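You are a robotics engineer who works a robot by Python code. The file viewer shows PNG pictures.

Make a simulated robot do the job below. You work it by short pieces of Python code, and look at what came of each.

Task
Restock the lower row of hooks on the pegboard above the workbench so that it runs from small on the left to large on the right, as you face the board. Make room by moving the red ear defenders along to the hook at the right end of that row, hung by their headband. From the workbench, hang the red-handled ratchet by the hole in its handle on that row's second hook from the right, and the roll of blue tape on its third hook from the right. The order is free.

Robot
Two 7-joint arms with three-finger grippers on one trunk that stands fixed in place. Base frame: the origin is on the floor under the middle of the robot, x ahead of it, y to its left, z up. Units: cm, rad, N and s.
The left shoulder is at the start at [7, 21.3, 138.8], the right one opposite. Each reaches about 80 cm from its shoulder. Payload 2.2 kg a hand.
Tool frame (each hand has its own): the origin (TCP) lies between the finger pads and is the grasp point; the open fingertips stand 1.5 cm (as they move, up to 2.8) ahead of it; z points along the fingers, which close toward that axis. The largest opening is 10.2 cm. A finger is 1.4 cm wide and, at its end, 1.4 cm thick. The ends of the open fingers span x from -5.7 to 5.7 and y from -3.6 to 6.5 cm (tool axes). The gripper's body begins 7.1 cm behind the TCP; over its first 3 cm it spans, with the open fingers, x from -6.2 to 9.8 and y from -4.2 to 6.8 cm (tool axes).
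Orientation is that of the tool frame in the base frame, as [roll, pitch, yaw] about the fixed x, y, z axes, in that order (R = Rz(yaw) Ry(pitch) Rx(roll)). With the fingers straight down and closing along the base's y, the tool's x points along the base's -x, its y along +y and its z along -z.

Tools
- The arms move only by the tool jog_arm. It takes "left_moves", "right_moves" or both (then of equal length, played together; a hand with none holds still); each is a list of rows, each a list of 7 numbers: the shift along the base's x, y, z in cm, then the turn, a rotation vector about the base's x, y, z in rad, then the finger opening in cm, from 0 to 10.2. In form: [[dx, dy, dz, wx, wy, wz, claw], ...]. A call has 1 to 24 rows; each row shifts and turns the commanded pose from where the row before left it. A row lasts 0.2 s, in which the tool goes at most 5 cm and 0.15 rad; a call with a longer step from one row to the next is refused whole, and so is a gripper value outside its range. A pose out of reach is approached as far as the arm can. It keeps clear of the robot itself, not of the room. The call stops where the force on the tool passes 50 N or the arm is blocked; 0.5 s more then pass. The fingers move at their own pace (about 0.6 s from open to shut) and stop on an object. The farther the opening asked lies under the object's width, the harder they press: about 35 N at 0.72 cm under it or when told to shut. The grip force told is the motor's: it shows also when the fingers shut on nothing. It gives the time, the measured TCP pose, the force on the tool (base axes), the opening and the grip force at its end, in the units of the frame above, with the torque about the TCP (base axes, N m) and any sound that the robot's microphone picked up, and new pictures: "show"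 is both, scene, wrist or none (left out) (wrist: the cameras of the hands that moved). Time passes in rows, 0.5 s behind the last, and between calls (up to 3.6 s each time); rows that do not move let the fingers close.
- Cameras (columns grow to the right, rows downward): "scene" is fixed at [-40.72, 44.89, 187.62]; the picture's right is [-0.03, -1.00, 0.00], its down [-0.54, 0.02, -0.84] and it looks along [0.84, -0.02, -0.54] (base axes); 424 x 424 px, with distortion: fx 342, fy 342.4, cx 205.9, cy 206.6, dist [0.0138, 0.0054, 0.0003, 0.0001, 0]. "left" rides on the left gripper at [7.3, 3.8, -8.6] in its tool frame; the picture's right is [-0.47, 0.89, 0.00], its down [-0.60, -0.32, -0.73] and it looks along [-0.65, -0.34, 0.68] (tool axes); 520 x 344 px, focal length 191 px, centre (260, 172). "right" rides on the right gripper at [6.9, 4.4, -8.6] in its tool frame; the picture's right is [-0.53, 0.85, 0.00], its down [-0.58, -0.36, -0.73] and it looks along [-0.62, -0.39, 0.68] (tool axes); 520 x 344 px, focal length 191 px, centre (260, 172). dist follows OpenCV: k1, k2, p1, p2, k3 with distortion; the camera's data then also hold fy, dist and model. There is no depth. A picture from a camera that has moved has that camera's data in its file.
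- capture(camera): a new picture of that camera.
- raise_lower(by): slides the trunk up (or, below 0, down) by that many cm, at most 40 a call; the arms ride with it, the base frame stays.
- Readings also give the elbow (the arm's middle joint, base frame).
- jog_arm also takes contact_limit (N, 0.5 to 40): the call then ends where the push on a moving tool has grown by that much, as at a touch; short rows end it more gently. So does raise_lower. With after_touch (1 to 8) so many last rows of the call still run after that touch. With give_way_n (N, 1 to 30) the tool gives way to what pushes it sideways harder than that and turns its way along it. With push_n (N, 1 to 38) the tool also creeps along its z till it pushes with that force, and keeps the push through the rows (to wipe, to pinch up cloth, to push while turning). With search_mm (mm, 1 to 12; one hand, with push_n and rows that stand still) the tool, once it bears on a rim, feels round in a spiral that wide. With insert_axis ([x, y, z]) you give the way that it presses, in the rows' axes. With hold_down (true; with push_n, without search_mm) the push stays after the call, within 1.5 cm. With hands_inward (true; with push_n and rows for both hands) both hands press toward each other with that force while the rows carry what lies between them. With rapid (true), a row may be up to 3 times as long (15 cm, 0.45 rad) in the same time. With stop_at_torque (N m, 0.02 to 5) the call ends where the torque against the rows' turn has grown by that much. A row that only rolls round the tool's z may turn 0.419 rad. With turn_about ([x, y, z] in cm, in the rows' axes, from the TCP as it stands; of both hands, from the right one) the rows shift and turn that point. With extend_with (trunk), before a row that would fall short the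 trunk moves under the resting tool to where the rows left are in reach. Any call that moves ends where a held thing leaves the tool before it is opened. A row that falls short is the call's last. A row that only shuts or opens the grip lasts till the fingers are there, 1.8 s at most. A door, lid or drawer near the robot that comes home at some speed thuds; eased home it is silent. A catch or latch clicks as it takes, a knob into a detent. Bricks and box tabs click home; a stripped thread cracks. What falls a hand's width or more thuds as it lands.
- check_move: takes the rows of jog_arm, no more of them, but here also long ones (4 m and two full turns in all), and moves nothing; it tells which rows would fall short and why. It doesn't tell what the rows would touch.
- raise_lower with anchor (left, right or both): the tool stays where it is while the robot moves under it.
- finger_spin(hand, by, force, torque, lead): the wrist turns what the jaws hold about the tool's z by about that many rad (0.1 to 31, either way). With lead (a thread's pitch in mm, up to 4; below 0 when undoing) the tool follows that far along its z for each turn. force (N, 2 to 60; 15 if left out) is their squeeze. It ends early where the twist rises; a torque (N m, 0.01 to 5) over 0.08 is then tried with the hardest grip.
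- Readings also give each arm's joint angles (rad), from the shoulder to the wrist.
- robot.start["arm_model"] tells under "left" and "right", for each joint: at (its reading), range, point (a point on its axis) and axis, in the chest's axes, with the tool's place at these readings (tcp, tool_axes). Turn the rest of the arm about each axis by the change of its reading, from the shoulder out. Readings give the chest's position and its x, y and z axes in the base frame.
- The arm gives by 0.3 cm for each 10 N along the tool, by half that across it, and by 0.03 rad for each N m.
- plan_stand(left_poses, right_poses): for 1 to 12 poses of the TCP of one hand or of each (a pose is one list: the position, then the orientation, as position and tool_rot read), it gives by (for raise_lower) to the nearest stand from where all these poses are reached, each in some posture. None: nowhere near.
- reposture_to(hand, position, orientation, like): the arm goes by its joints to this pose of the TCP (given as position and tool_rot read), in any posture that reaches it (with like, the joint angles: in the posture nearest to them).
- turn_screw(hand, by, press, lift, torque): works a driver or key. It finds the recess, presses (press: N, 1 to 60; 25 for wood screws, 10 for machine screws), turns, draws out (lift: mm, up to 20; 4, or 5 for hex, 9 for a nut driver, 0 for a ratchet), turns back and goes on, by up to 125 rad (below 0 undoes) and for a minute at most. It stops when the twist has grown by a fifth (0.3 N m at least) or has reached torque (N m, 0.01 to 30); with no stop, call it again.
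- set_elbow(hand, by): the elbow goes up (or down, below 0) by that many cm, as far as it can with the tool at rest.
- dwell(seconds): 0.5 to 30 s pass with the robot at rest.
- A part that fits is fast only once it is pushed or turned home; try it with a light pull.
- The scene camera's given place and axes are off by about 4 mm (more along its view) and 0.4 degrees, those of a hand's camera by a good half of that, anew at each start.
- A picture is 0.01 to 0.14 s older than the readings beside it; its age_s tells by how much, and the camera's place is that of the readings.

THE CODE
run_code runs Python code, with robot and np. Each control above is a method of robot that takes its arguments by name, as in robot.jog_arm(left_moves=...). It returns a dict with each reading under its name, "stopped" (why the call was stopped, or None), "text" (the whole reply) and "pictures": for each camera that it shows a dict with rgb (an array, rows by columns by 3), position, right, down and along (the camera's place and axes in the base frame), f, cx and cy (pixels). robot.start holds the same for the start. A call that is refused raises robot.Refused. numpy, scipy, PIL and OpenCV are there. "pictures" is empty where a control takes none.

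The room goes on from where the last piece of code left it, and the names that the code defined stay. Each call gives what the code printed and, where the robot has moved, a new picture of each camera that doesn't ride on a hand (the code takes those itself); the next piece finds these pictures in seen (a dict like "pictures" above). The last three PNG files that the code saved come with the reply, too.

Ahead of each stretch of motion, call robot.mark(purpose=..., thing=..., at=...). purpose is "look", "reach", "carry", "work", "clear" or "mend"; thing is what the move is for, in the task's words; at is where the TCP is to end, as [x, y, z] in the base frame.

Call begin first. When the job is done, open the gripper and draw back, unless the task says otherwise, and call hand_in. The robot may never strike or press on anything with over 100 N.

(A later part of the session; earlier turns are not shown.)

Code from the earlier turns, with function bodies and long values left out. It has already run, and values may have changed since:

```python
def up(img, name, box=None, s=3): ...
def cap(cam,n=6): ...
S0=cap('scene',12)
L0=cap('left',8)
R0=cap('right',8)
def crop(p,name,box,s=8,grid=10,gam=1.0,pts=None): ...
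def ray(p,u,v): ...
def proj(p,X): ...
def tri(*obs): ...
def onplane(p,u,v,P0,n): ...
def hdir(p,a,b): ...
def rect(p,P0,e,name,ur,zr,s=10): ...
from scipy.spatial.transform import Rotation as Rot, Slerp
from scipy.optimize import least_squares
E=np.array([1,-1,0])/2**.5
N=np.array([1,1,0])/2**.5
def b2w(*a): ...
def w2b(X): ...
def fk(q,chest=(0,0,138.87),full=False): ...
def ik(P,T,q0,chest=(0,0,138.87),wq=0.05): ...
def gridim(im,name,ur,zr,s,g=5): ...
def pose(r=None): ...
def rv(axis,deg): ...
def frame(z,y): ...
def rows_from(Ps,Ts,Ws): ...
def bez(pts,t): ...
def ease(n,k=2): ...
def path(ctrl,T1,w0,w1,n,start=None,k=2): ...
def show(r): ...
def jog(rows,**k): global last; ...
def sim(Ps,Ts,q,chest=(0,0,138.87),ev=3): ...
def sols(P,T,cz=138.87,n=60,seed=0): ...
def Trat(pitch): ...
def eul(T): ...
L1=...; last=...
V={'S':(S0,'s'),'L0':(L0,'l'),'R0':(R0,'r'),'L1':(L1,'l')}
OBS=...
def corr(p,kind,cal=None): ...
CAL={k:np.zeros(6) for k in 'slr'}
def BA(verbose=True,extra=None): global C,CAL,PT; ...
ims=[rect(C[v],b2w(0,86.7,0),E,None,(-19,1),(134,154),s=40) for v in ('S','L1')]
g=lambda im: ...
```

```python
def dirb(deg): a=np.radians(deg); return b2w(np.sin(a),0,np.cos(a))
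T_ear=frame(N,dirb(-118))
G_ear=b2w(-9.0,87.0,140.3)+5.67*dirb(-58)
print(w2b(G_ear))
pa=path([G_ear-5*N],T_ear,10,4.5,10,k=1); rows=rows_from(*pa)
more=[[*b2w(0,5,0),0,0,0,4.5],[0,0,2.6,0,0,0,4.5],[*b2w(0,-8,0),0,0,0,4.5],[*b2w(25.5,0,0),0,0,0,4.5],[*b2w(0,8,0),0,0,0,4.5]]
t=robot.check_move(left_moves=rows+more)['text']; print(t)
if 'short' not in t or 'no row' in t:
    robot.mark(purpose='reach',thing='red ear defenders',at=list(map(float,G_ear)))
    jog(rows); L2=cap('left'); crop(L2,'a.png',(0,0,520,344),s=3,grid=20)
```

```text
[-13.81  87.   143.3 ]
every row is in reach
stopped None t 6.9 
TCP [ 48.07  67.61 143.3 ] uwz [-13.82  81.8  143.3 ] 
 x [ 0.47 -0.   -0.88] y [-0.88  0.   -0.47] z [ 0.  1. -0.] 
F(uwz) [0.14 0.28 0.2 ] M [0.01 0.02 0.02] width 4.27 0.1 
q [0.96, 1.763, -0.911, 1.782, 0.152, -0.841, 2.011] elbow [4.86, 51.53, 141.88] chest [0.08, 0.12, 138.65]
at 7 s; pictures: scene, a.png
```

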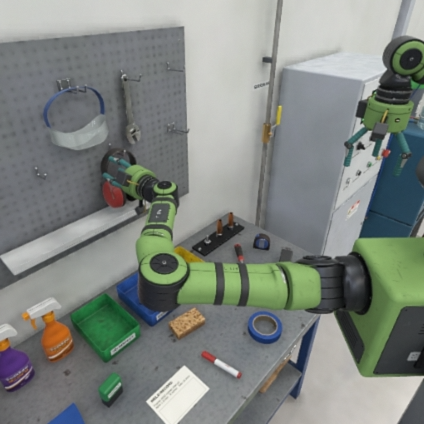

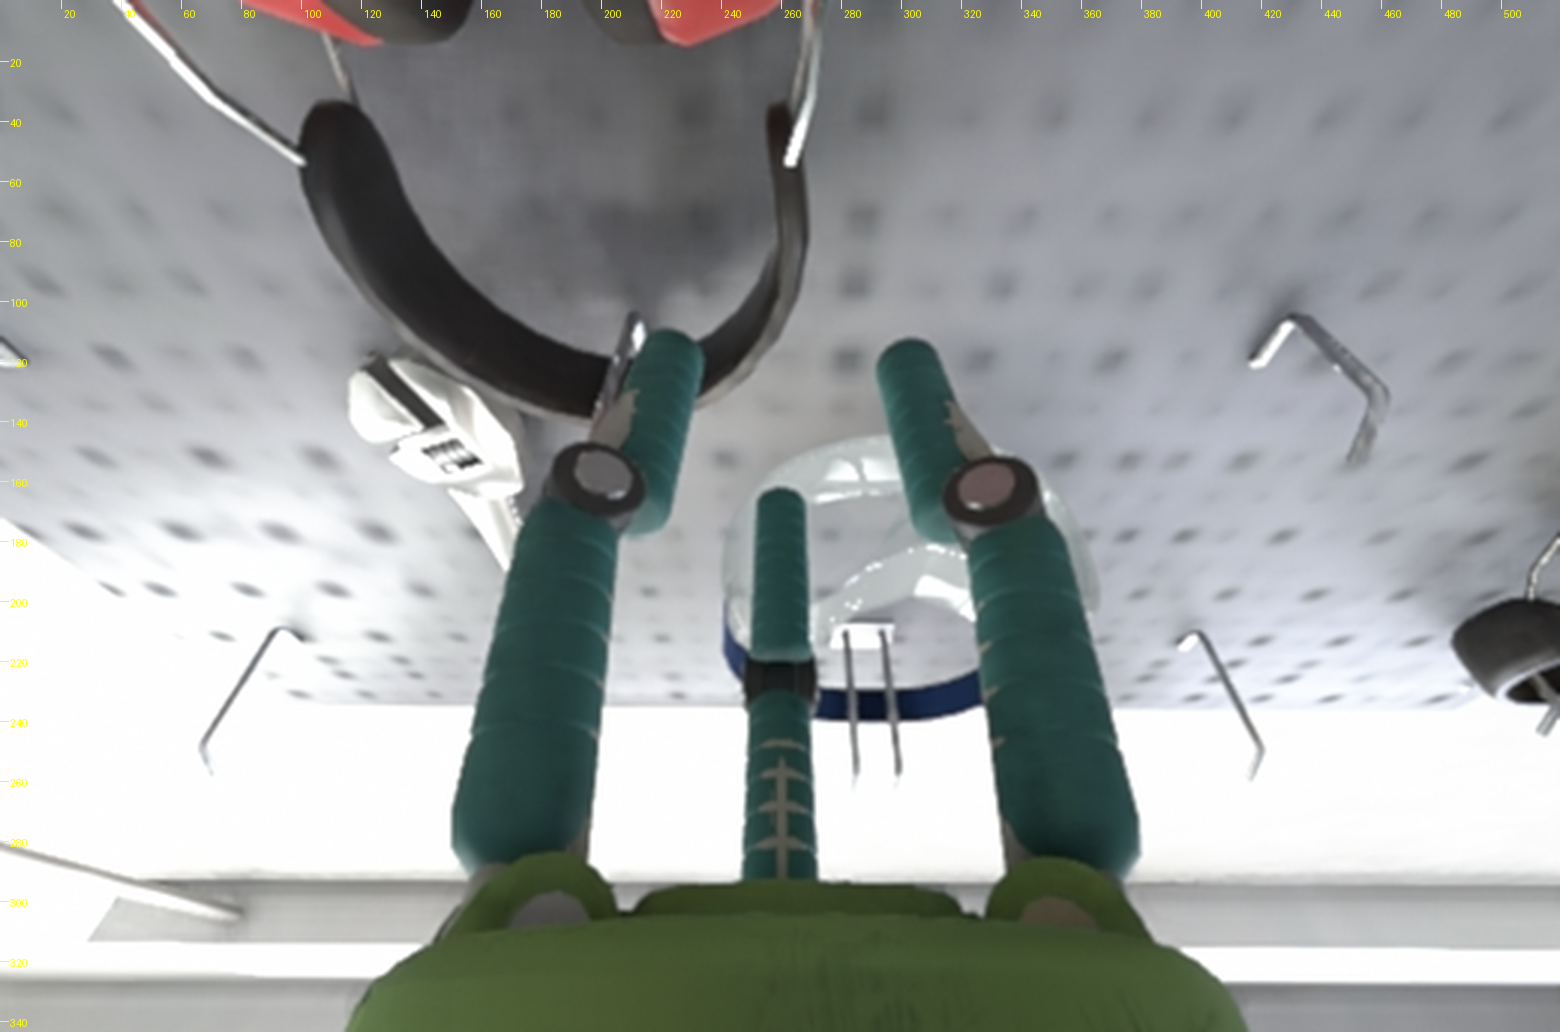

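```python
V['L2']=(L2,'l'); c2=corr(L2,'l')
for n in ['wireL','wireR','u3knee','u3bend','h2tip']: print(n,proj(c2,PT[n]))
rr=robot.capture(camera='left'); print(rr.keys())
# camera-in-tool transform
def cam_M(p):
    M=np.array([p['right'],p['down'],p['along']]).T; u,_,vt=np.linalg.svd(M); return u@vt
P,T=pose(); pc=last['pictures'].get('left'); print(last['pictures'].keys())
Ps,Ts=pose(robot.start); CT_R=Ts.T@cam_M(L0); CT_P=Ts.T@(L0['position']-Ps); print(CT_P,CT_R)
def tool_of(p):
    T=cam_M(p)@CT_R.T; return p['position']-T@CT_P,T
print(w2b(tool_of(L2)[0]))
def fingers(P,T,w,zs=(-1.3,0,1,2,2.8)):
    r=w/2+.7; return np.array([P+T@np.array([r*np.cos(a),r*np.sin(a),z]) for a in np.radians([90,-30,210]) for z in zs])
band=np.array([b2w(-9,w,140.3)+5.4*dirb(a) for a in range(-100,101,10) for w in (86.5,89.6)])
crop(L2,'a.png',(80,20,350,240),s=5,pts=np.r_[proj(c2,fingers(*tool_of(L2),4.27)),proj(c2,band)])
crop(L2,'b.png',(400,90,480,170),s=10)
crop(S0,'c.png',(25,158,55,188),s=24,grid=5)
```

```text
wireL [266.93  60.09]
wireR [104.48  60.09]
u3knee [ 92.86 210.37]
u3bend [ 67.95 248.8 ]
h2tip [200.62 174.41]
dict_keys(['stopped', 'text', 'taken', 'pictures'])
dict_keys([])
[ 7.48  3.76 -8.56] [[-0.46 -0.6  -0.65]
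 [ 0.89 -0.32 -0.34]
 [ 0.   -0.73  0.68]]
[-13.87  81.84 143.47]
at 7 s; pictures: a.png, b.png, c.png
```

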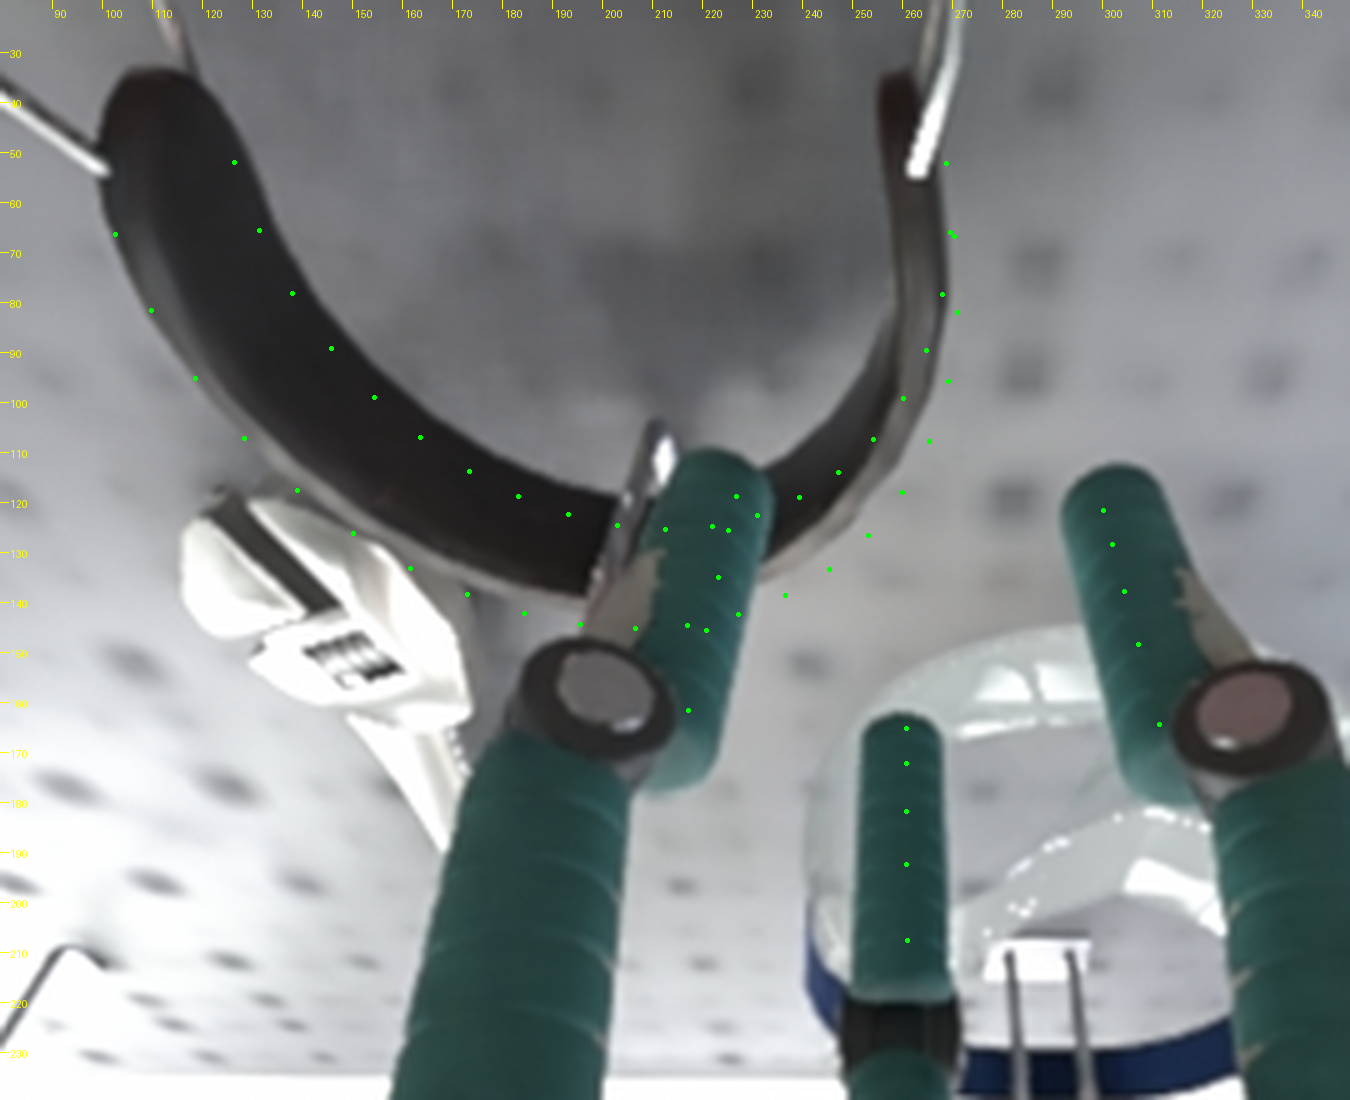

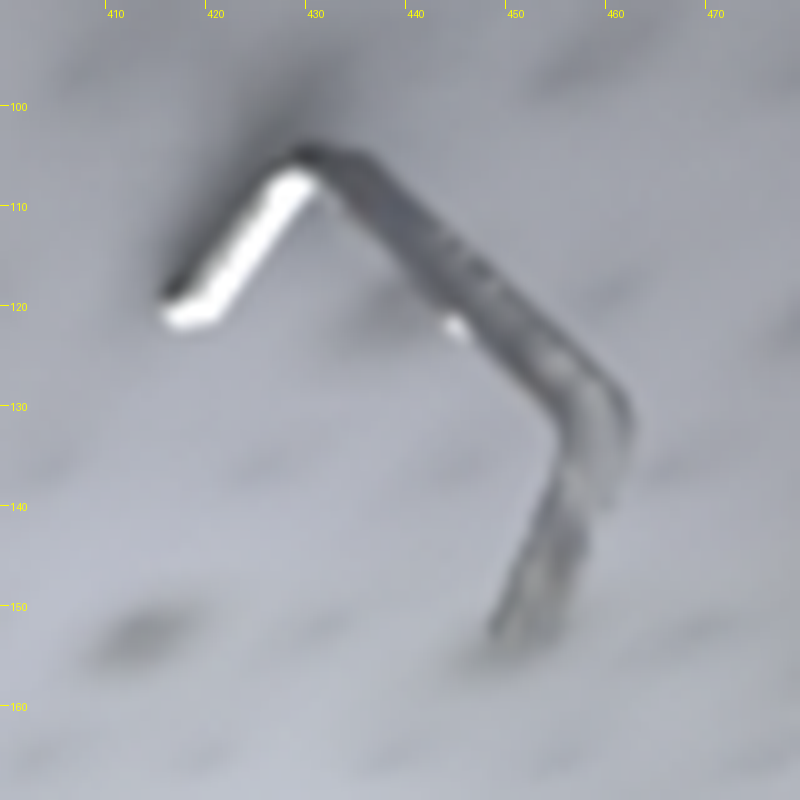

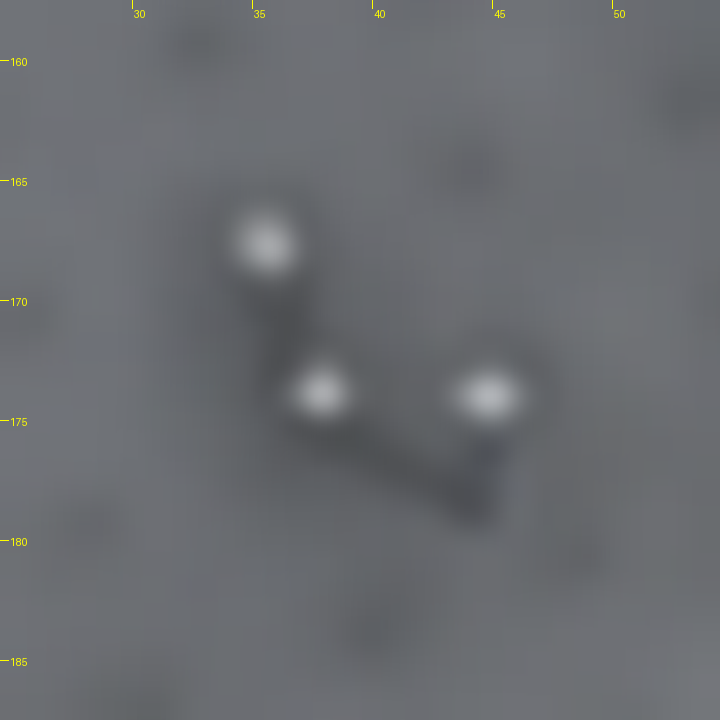

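```python
OBS['wireL']['L2']=(263.2,53.3); OBS['wireR']['L2']=(100.2,53.3); OBS['u3knee']['L2']=(92.5,209.5); OBS['u3bend']['L2']=(67,248.5)
OBS['h1tip']={'S':(44.8,174),'L2':(451.5,153)}; OBS['h1bend']={'S':(44.1,178.4),'L2':(459.3,131.5)}; OBS['h1knee']={'S':(37.5,174.2),'L2':(431,106.5)}; OBS['h1top']={'S':(35.6,167.8),'L2':(418.5,120.5)}
OBS['wireL'].pop('S'); OBS['wireR'].pop('S')
BA()
for p,r in [(L0,robot.start),(L2,last)]:
    P,T=pose(r); print(T.T@(p['position']-P))
print(w2b(L1['position']),w2b(L2['position']))
ims=[rect(C[v],b2w(0,87.2,0),E,None,(-19,1),(134,154),s=40) for v in ('L2','L1')]
gridim(g(ims[0]),'a.png',(-19,1),(134,154),40,1); gridim(g(ims[1]),'b.png',(-19,1),(134,154),40,1)
```

```text
s [-0.08 -0.11 -0.14] [-0.24  0.36 -0.1 ]
l [-0.1  -0.04  0.16] [ 0.23 -0.12 -0.04]
r [0.08 0.06 0.  ] [-0.15  0.18  0.15]
h3topL [ 76.51  54.06 146.72] uwz [ 15.88  92.33 146.72] {'S': [0.1, 0.2], 'L0': [0.2, 0.3], 'L1': [-0.3, 0.0]}
h3topR [ 78.03  52.46 146.75] uwz [ 18.09  92.27 146.75] {'S': [0.1, 0.3], 'L0': [-0.1, 0.2], 'L1': [0.3, -0.3]}
h3tipR [ 72.46  46.98 146.83] uwz [ 18.02  84.46 146.83] {'S': [-0.1, -0.3], 'L0': [-0.1, -0.4], 'L1': [0.0, 0.1]}
h3tipL [ 70.99  48.52 146.88] uwz [ 15.88  84.51 146.88] {'S': [-0.2, -0.1], 'L0': [-0.2, -0.2], 'L1': [0.2, 0.1]}
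h3bendR [ 73.03  47.58 145.23] uwz [ 18.    85.29 145.23] {'S': [-0.0, 0.1], 'L0': [-0.2, -0.1], 'L1': [0.2, -0.1]}
h3bendL [ 71.41  49.17 145.14] uwz [ 15.73  85.26 145.14] {'S': [0.1, 0.1], 'L0': [0.1, 0.2], 'L1': [-0.0, -0.1]}
shelf [ 70.87  60.59 125.49] uwz [  7.27  92.96 125.49] {'S': [-0.0, -0.1], 'L0': [-0.0, -0.1]}
boardBR [ 82.43  47.76 115.51] uwz [ 24.52  92.06 115.51] {'S': [-0.0, -0.1], 'R0': [-0.0, -0.1]}
boardTR [ 83.4   47.95 176.8 ] uwz [ 25.07  92.88 176.8 ] {'S': [-0.1, -0.0], 'L1': [-0.1, 0.2]}
spot [57.4  21.05 90.59] uwz [25.71 55.47 90.59] {'S': [-0.0, -0.1], 'L0': [-0.1, -0.2], 'R0': [-0.0, 0.1]}
spot2 [32.09 29.32 90.54] uwz [ 1.96 43.42 90.54] {'S': [0.1, 0.0], 'L0': [0.1, 0.0]}
spot3 [34.68  9.04 90.57] uwz [18.13 30.92 90.57] {'S': [-0.0, -0.0], 'L0': [-0.1, 0.0]}
hole [75.66 26.94 92.61] uwz [34.45 72.55 92.61] {'S': [0.1, 0.0], 'L0': [0.3, 0.1], 'R0': [-0.1, -0.1]}
head [58.47 25.53 92.1 ] uwz [23.29 59.39 92.1 ] {'S': [0.1, 0.1], 'L0': [0.3, 0.3], 'R0': [0.1, -0.0]}
collar [67.88 26.3  92.03] uwz [29.4  66.6  92.03] {'S': [0.2, 0.2], 'L0': [0.0, -0.3], 'R0': [0.6, 0.4]}
tape [33.35 22.52 92.84] uwz [ 7.66 39.5  92.84] {'S': [-0.2, -0.0], 'L0': [-0.4, 0.0]}
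h2tip [ 53.51  65.63 146.95] uwz [ -8.57  84.25 146.95] {'S': [-0.0, 0.0], 'L1': [-0.0, 0.0]}
h2bend [ 54.27  66.24 145.25] uwz [ -8.46  85.22 145.25] {'S': [0.1, -0.0], 'L1': [0.0, -0.0]}
wrtip [ 58.22  59.56 167.27] uwz [ -0.95  83.29 167.27] {'S': [-0.1, -0.0], 'L1': [-0.0, 0.1]}
wrbend [ 58.67  60.14 165.49] uwz [ -1.04  84.01 165.49] {'S': [0.1, 0.0], 'L1': [0.1, -0.1]}
wrhole [ 63.57  64.95 164.86] uwz [ -0.98  90.88 164.86] {'S': [-0.2, 0.0], 'L1': [-0.1, 0.2]}
u3knee [ 76.81  53.2  165.01] uwz [ 16.69  91.93 165.01] {'S': [-0.1, -0.0], 'L1': [-0.0, -0.3], 'L2': [-0.1, 0.2]}
u3bend [ 72.03  48.3  165.4 ] uwz [ 16.77  85.09 165.4 ] {'S': [0.0, 0.0], 'L1': [-0.1, 0.1], 'L2': [0.1, -0.0]}
wireL [ 52.1   71.62 138.94] uwz [-13.8   87.49 138.94] {'L1': [-0.1, -0.2], 'L2': [-0.1, 0.1]}
wireR [ 59.69  64.13 138.96] uwz [ -3.14  87.56 138.96] {'L1': [-0.0, 0.2], 'L2': [0.1, -0.1]}
h1tip [ 39.25  83.52 146.83] uwz [-31.31  86.81 146.83] {'S': [0.0, -0.1], 'L2': [0.1, -0.0]}
h1bend [ 39.84  84.34 145.17] uwz [-31.47  87.81 145.17] {'S': [-0.0, 0.2], 'L2': [-0.1, 0.0]}
h1knee [ 42.86  87.19 144.95] uwz [-31.35  91.96 144.95] {'S': [0.0, -0.1], 'L2': [0.1, -0.0]}
h1top [ 43.08  87.3  146.74] uwz [-31.27  92.19 146.74] {'S': [0.0, -0.1], 'L2': [0.1, -0.0]}
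[ 7.48  3.76 -8.56]
[ 7.3   3.75 -8.51]
[-19.63  66.41 140.37] [-13.74  73.26 135.12]
at 7 s; pictures: a.png, b.png
```

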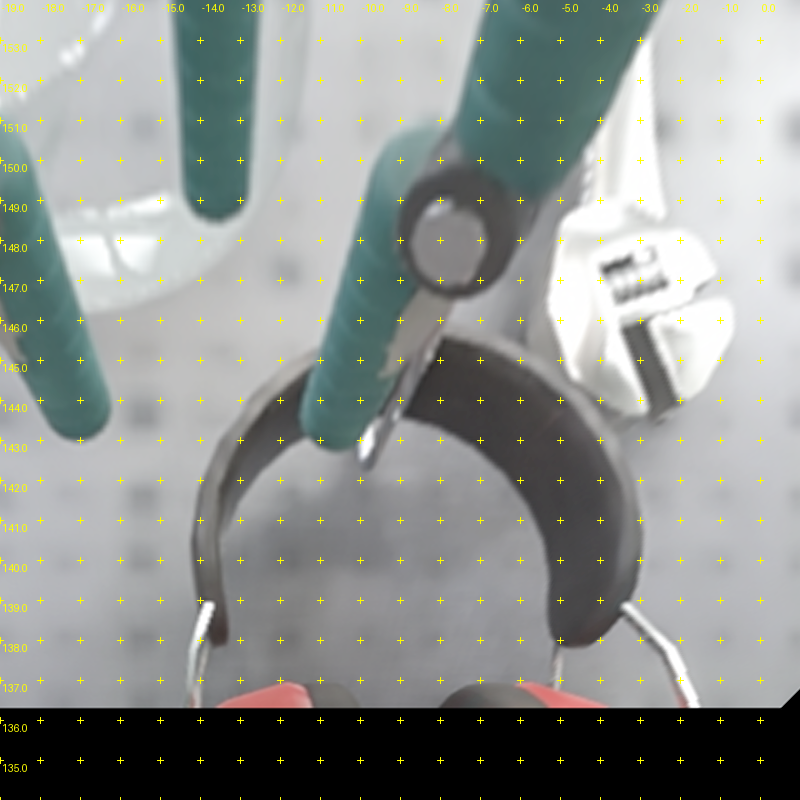

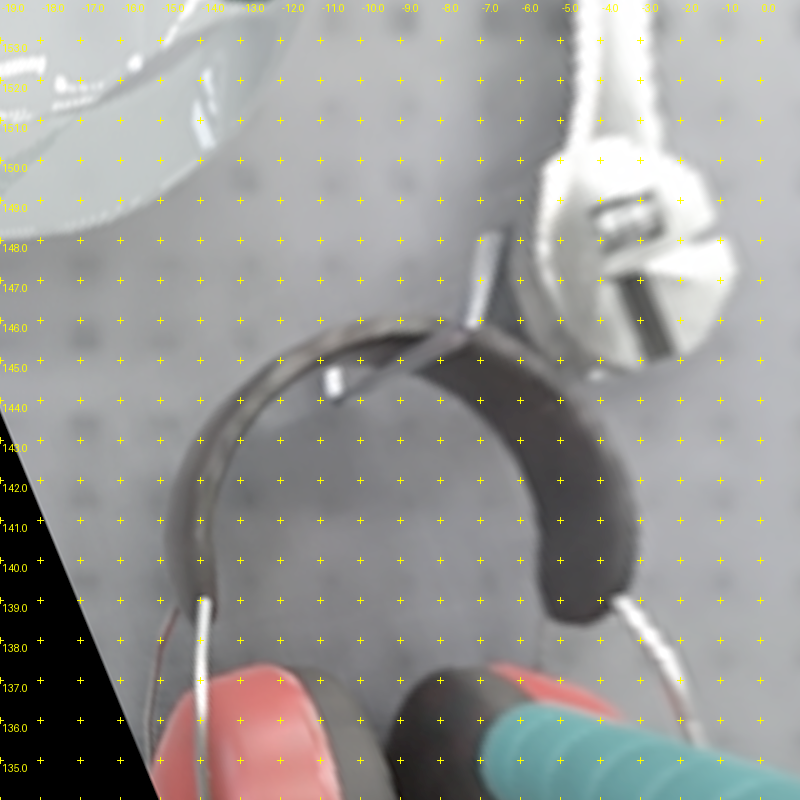

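```python
G_ear=b2w(-8.48,87.9,140.4)+5.67*dirb(-58)
robot.mark(purpose='reach',thing='red ear defenders',at=list(map(float,G_ear)))
cmd=(pa[0][-1],T_ear)
pa=path([G_ear-3*N,G_ear],T_ear,4.5,4.5,4,start=cmd,k=1); rows=rows_from(*pa)+[[0,0,0,0,0,0,3.0],[0,0,0,0,0,0,0]]
jog(rows); L3=cap('left'); S3=cap('scene'); crop(L3,'a.png',(0,0,520,344),s=3,grid=20); crop(S3,'b.png',(80,110,200,230),s=8)
```

```text
stopped None t 8.9 
TCP [ 52.76  71.53 143.36] uwz [-13.27  87.89 143.36] 
 x [ 0.46 -0.   -0.89] y [-0.89  0.   -0.46] z [ 0.  1. -0.] 
F(uwz) [ 0.21 -0.49 -0.4 ] M [ 0.01  0.01 -0.02] width 1.21 34.6 
q [0.986, 1.541, -0.81, 1.47, 0.173, -0.721, 1.782] elbow [10.97, 51.44, 138.82] chest [0.07, 0.09, 138.65]
at 9 s; pictures: scene, a.png, b.png
```

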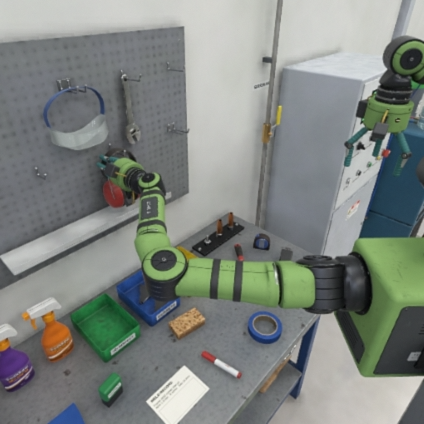

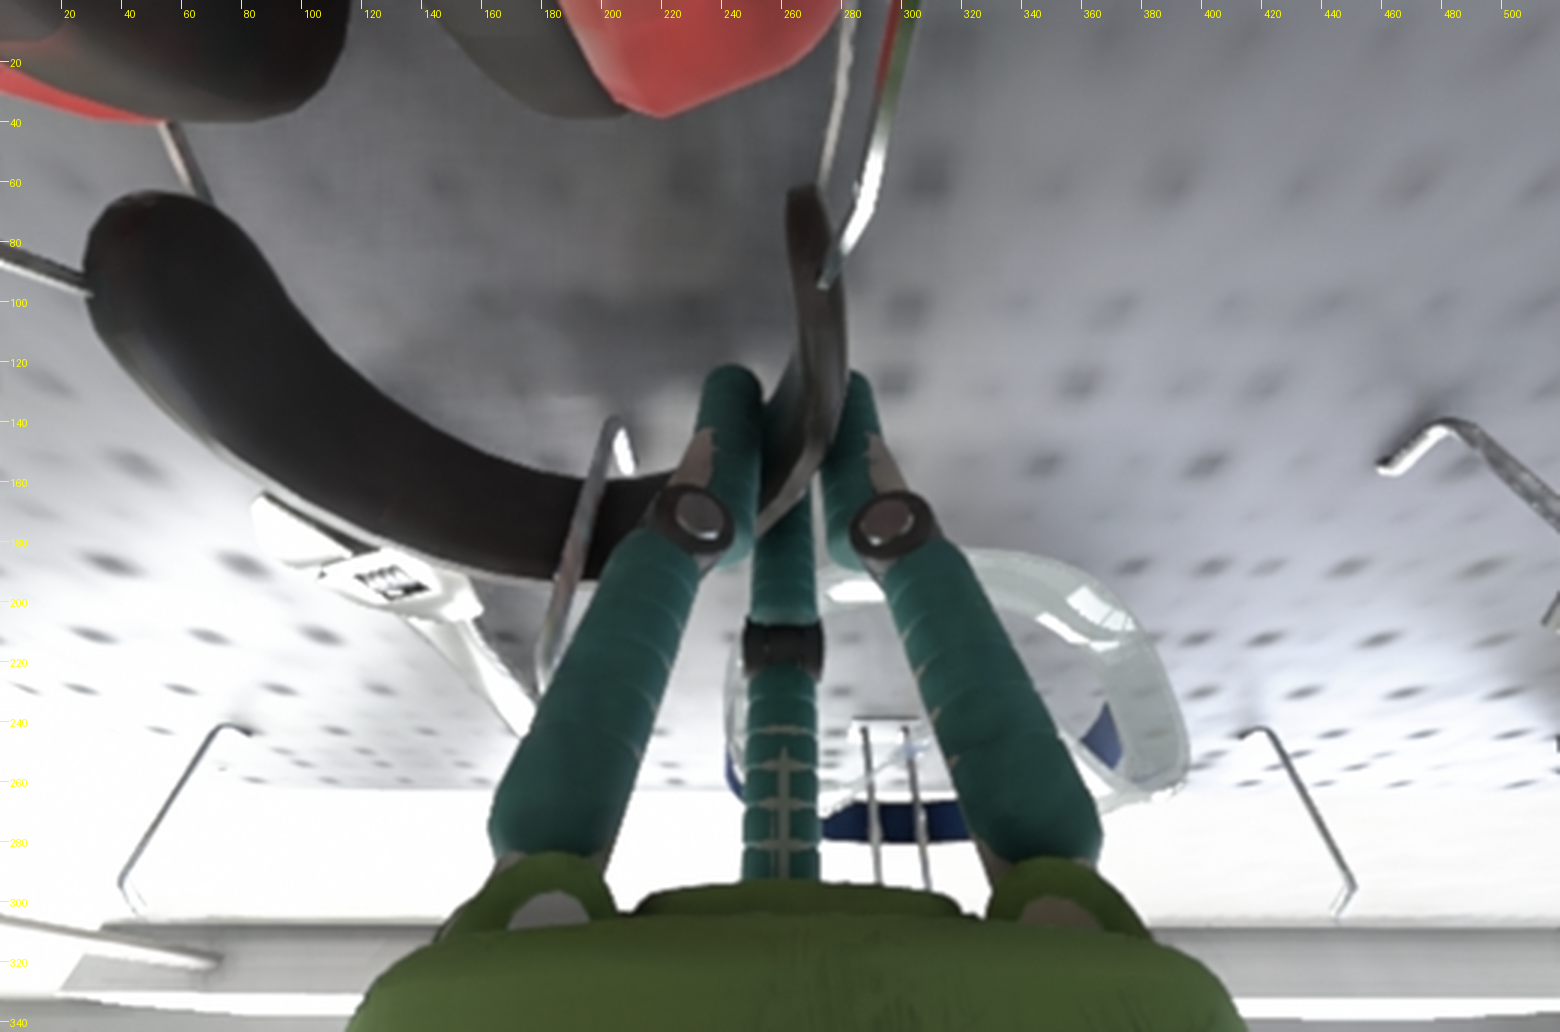

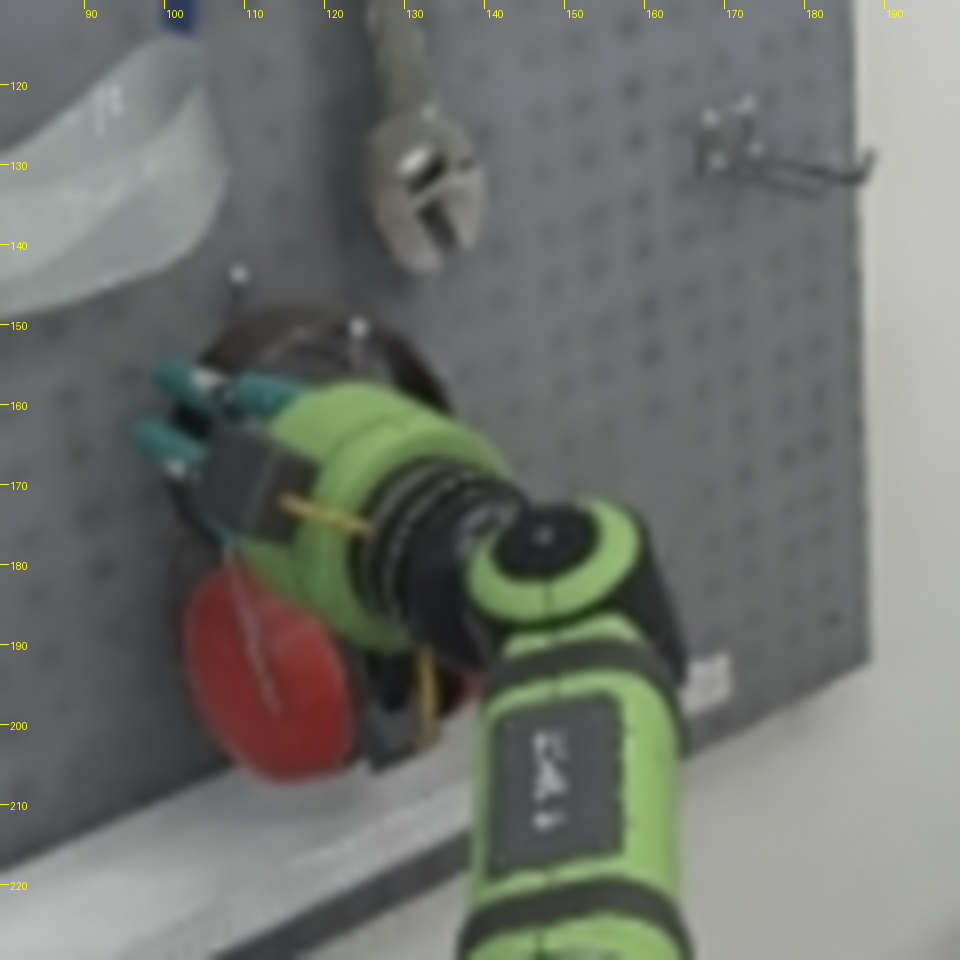

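```python
def poly(pts,rad):
    pts=[np.array(p,float) for p in pts]; out=[pts[0]]
    for i in range(1,len(pts)-1):
        a,b,c=pts[i-1],pts[i],pts[i+1]; r=rad[i-1]
        p=b+(a-b)/np.linalg.norm(a-b)*min(r,np.linalg.norm(a-b)*(.5 if i>1 else 1)); q=b+(c-b)/np.linalg.norm(c-b)*min(r,np.linalg.norm(c-b)*(.5 if i<len(pts)-2 else 1))
        out+= [bez([p,b,q],t) for t in np.linspace(0,1,20)]
    out.append(pts[-1]); return np.array(out)
def along(Q,speeds):
    sl=np.r_[0,np.cumsum(np.linalg.norm(np.diff(Q,axis=0),axis=1))]; s=np.r_[0,np.cumsum(speeds)]; s=s/s[-1]*sl[-1]
    return [np.array([np.interp(x,sl,Q[:,k]) for k in range(3)]) for x in s]
cmd=(G_ear,T_ear)
dU=16.92+8.48
Q=poly([G_ear,G_ear+b2w(0,-1.2,2.9),G_ear+b2w(0,-10,2.9),G_ear+b2w(dU,-10,2.9),G_ear+b2w(dU,-7.8,2.9)],[1.0,3.0,2.2])
Ps=along(Q,[.8,1.4,1.8,2.2,2.5,2.8,3,3.5,4,4,4,3.5,2.5,1.8,1.2,.7])
rows=rows_from(Ps,[T_ear]*len(Ps),[0]*len(Ps)); print(w2b(np.array(Ps)-G_ear))
robot.mark(purpose='carry',thing='red ear defenders',at=list(map(float,G_ear+dU*E)))
jog(rows); cmd=(Ps[-1],T_ear)
L4=cap('left'); S4=cap('scene'); crop(L4,'a.png',(0,0,520,344),s=3,grid=20); crop(S4,'b.png',(100,100,220,220),s=8)
```

```text
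[[  0.     0.     0.  ]
 [  0.    -0.29   0.7 ]
 [ -0.    -0.79   1.91]
 [ -0.    -2.05   2.89]
 [  0.    -4.12   2.9 ]
 [  0.    -6.47   2.9 ]
 [  0.54  -9.     2.9 ]
 [  3.06 -10.     2.9 ]
 [  6.35 -10.     2.9 ]
 [ 10.12 -10.     2.9 ]
 [ 13.88 -10.     2.9 ]
 [ 17.64 -10.     2.9 ]
 [ 20.94 -10.     2.9 ]
 [ 23.29 -10.     2.9 ]
 [ 24.85  -9.45   2.9 ]
 [ 25.34  -8.46   2.9 ]
 [ 25.4   -7.8    2.9 ]]
stopped None t 12.7 
TCP [ 65.36  48.04 146.24] uwz [ 12.25  80.19 146.24] 
 x [ 0.46 -0.   -0.89] y [-0.89  0.   -0.46] z [ 0.  1. -0.] 
F(uwz) [-0.64  1.2  -2.1 ] M [-0.06  0.13  0.  ] width 1.21 34.8 
q [1.243, 0.888, -0.819, 1.564, -0.117, -1.351, 1.559] elbow [27.15, 43.36, 134.18] chest [0.07, 0.01, 138.77]
at 13 s; pictures: scene, a.png, b.png
```

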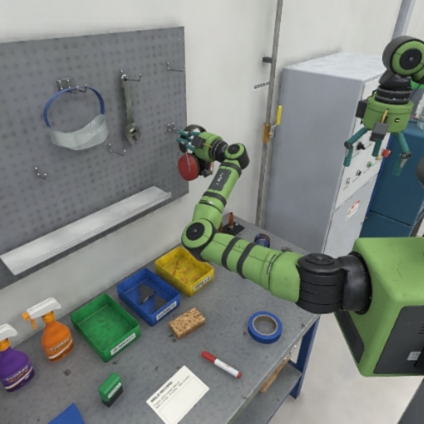

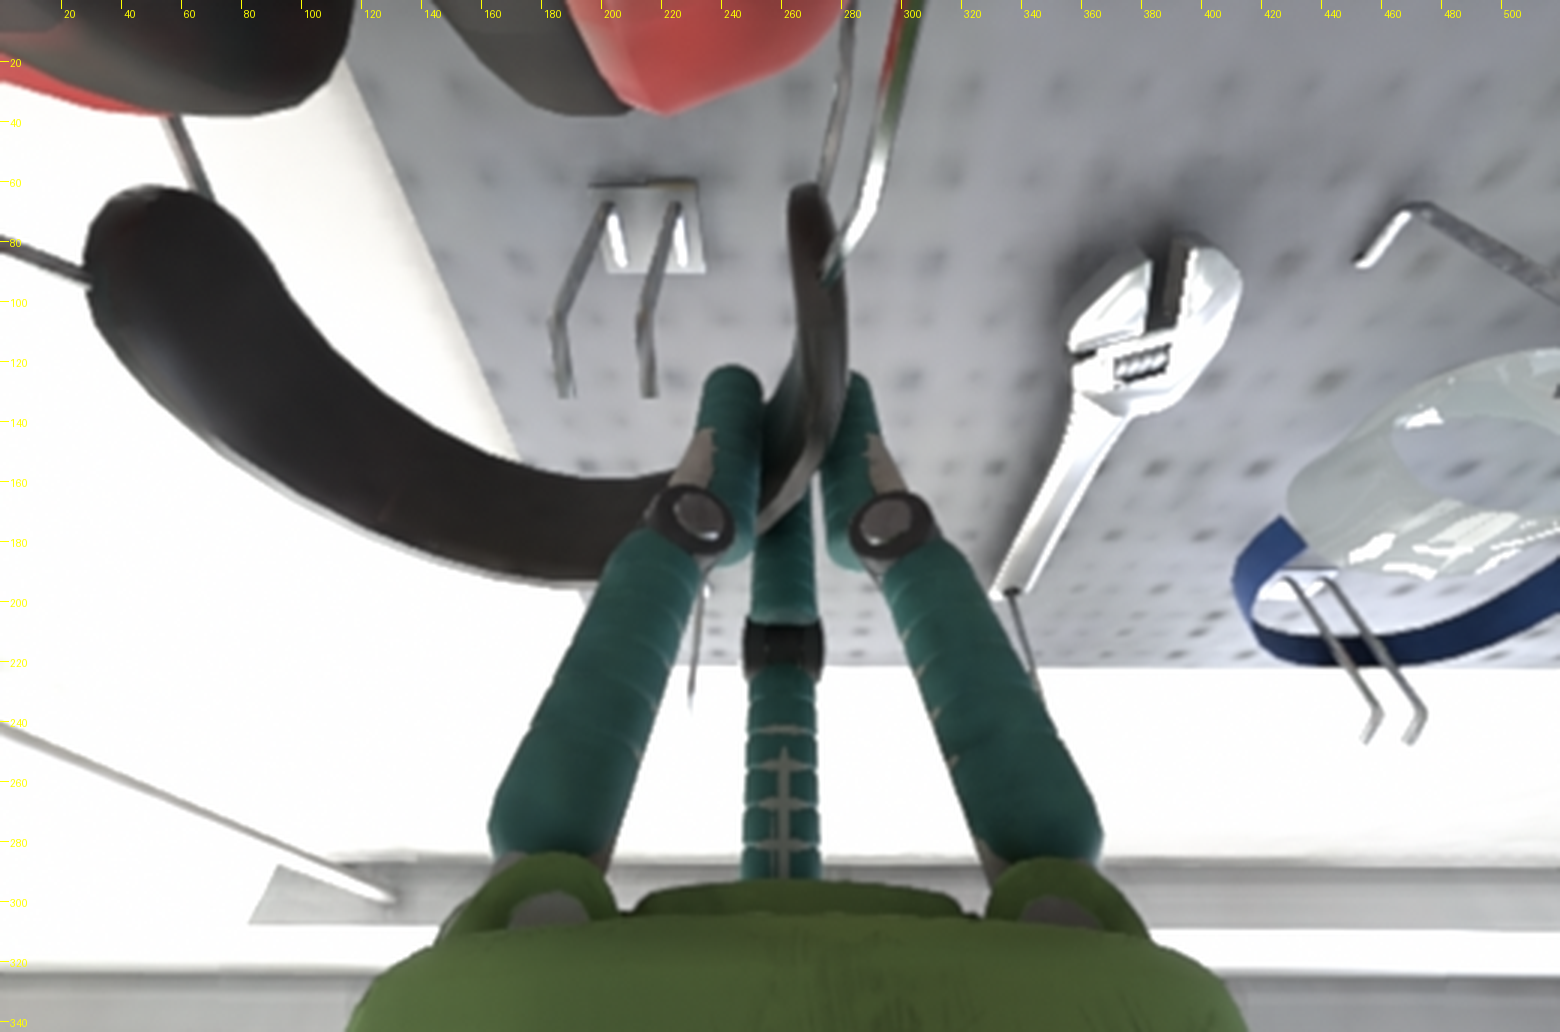

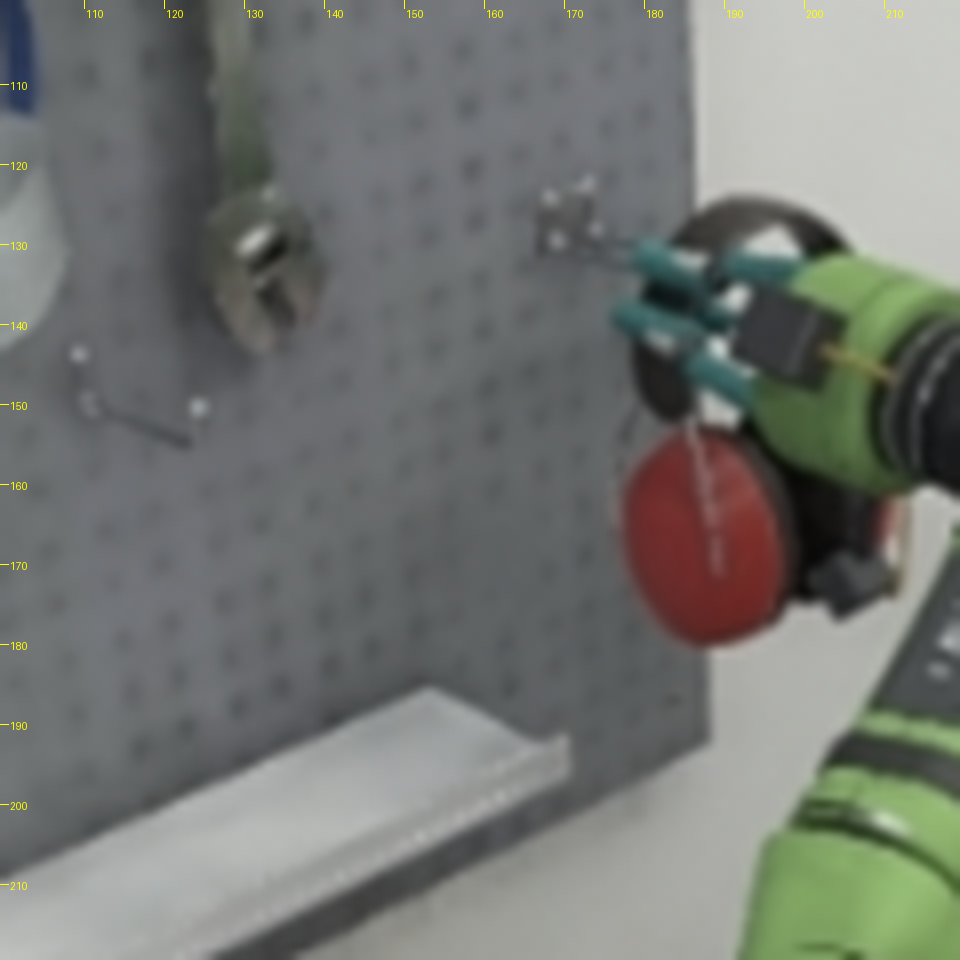

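```python
c4=corr(L4,'l'); c3=corr(L3,'l')
ns=['h3topL','h3topR','h3tipL','h3tipR','h3bendL','h3bendR']
print({n:proj(c4,PT[n]) for n in ns+['wrhole']})
crop(L4,'a.png',(170,50,250,140),s=10,pts=[proj(c4,PT[n]) for n in ns])
crop(L3,'b.png',(160,130,240,250),s=8,pts=[proj(c3,PT[n]) for n in ['h2tip','h2bend']])
crop(L4,'c.png',(440,55,520,110),s=10)
print(w2b(L4['position']),w2b(L3['position']))
```

```text
{'h3topL': array([225.89,  85.55]), 'h3topR': array([205.37,  86.01]), 'h3tipL': array([213.7 , 128.37]), 'h3tipR': array([186.75, 128.18]), 'h3bendL': array([213.38, 103.29]), 'h3bendR': array([184.11, 104.25]), 'wrhole': array([336.95, 196.51])}
[ 12.01  71.39 138.04] [-13.36  79.4  135.19]
at 13 s; pictures: a.png, b.png, c.png
```

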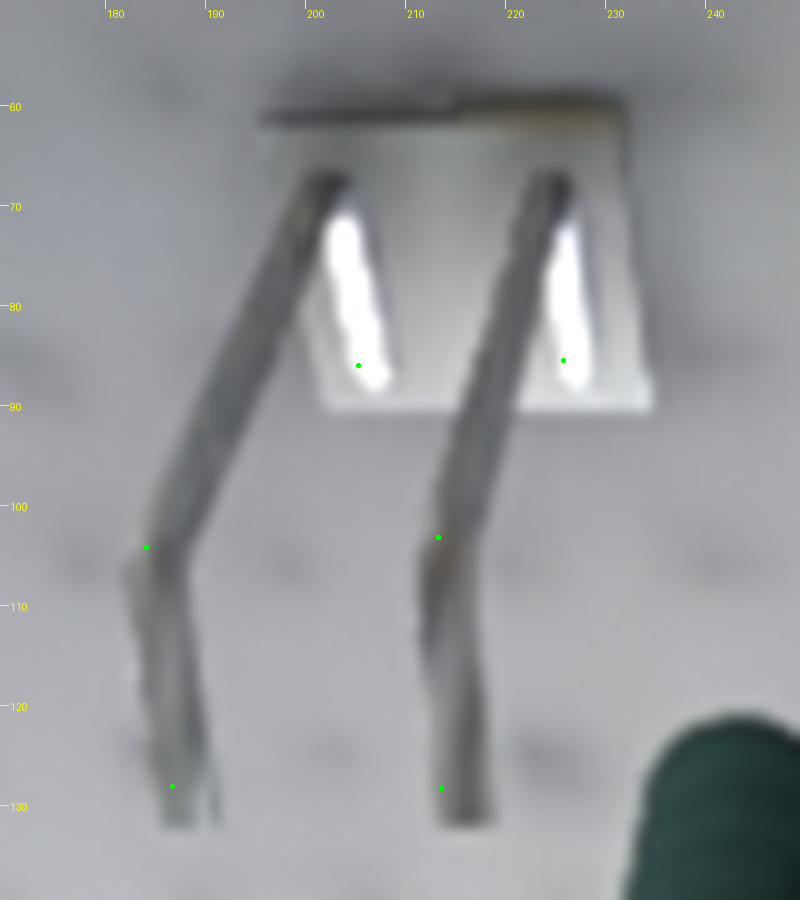

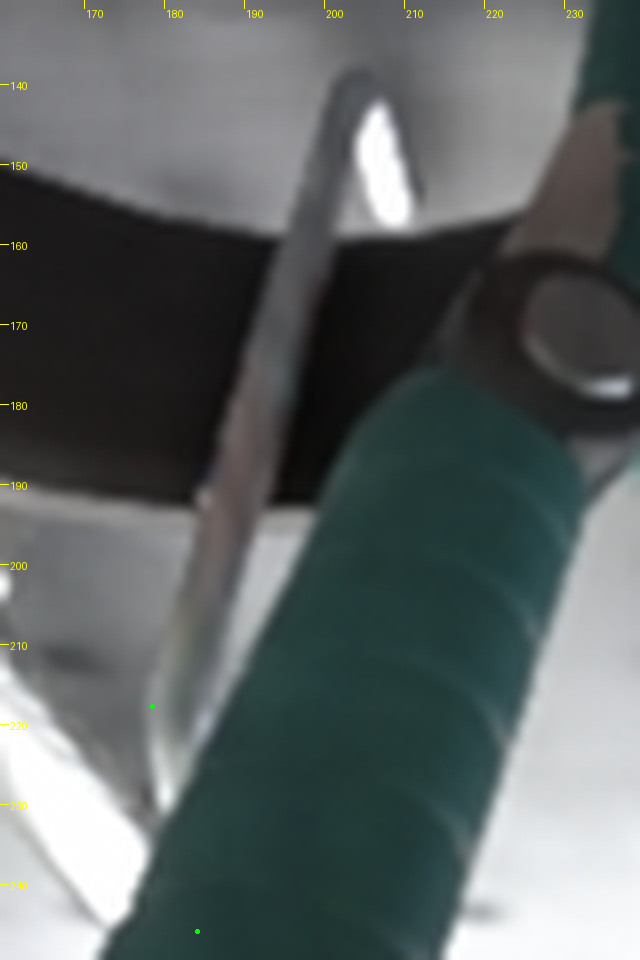

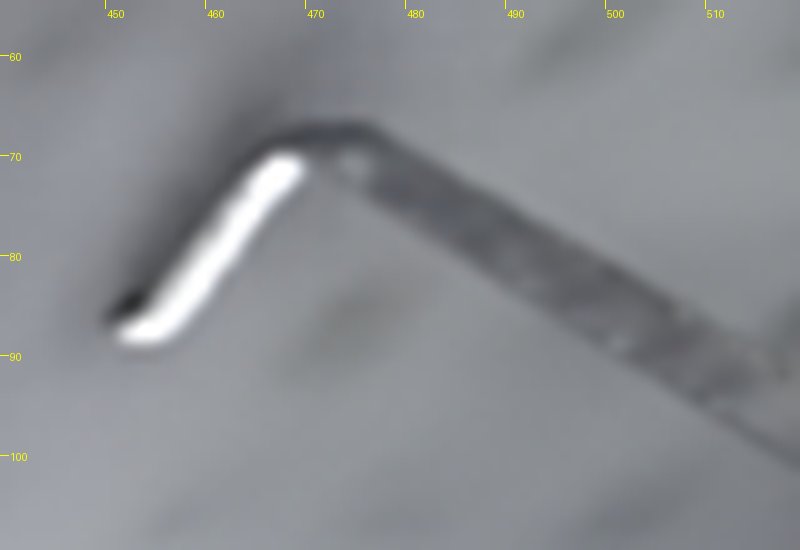

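```python
dU=16.8+8.5
Pend=G_ear+b2w(dU,-0.3,0.1)
Q=poly([cmd[0],G_ear+b2w(dU,-0.3,2.9),Pend],[1.2])
Ps=along(Q,[1,1.8,2,1.8,1.3,1,.7,.4])
robot.mark(purpose='carry',thing='red ear defenders',at=list(map(float,Pend)))
jog(rows_from(Ps,[T_ear]*len(Ps),[0]*len(Ps))); cmd=(Ps[-1],T_ear)
L5=cap('left'); S5=cap('scene'); crop(L5,'a.png',(0,0,520,344),s=3,grid=20); crop(S5,'b.png',(100,100,220,220),s=8)
```

```text
stopped None t 14.6 
TCP [ 70.48  53.36 143.68] uwz [ 12.11  87.57 143.68] 
 x [ 0.47 -0.   -0.88] y [-0.88  0.01 -0.47] z [0.01 1.   0.  ] 
F(uwz) [ 0.57  0.57 -0.8 ] M [ 0.01 -0.01  0.01] width 1.21 34.5 
q [1.286, 0.806, -0.852, 1.18, -0.171, -1.049, 1.616] elbow [29.06, 41.44, 134.27] chest [0.08, -0.01, 138.79]
at 15 s; pictures: scene, a.png, b.png
```

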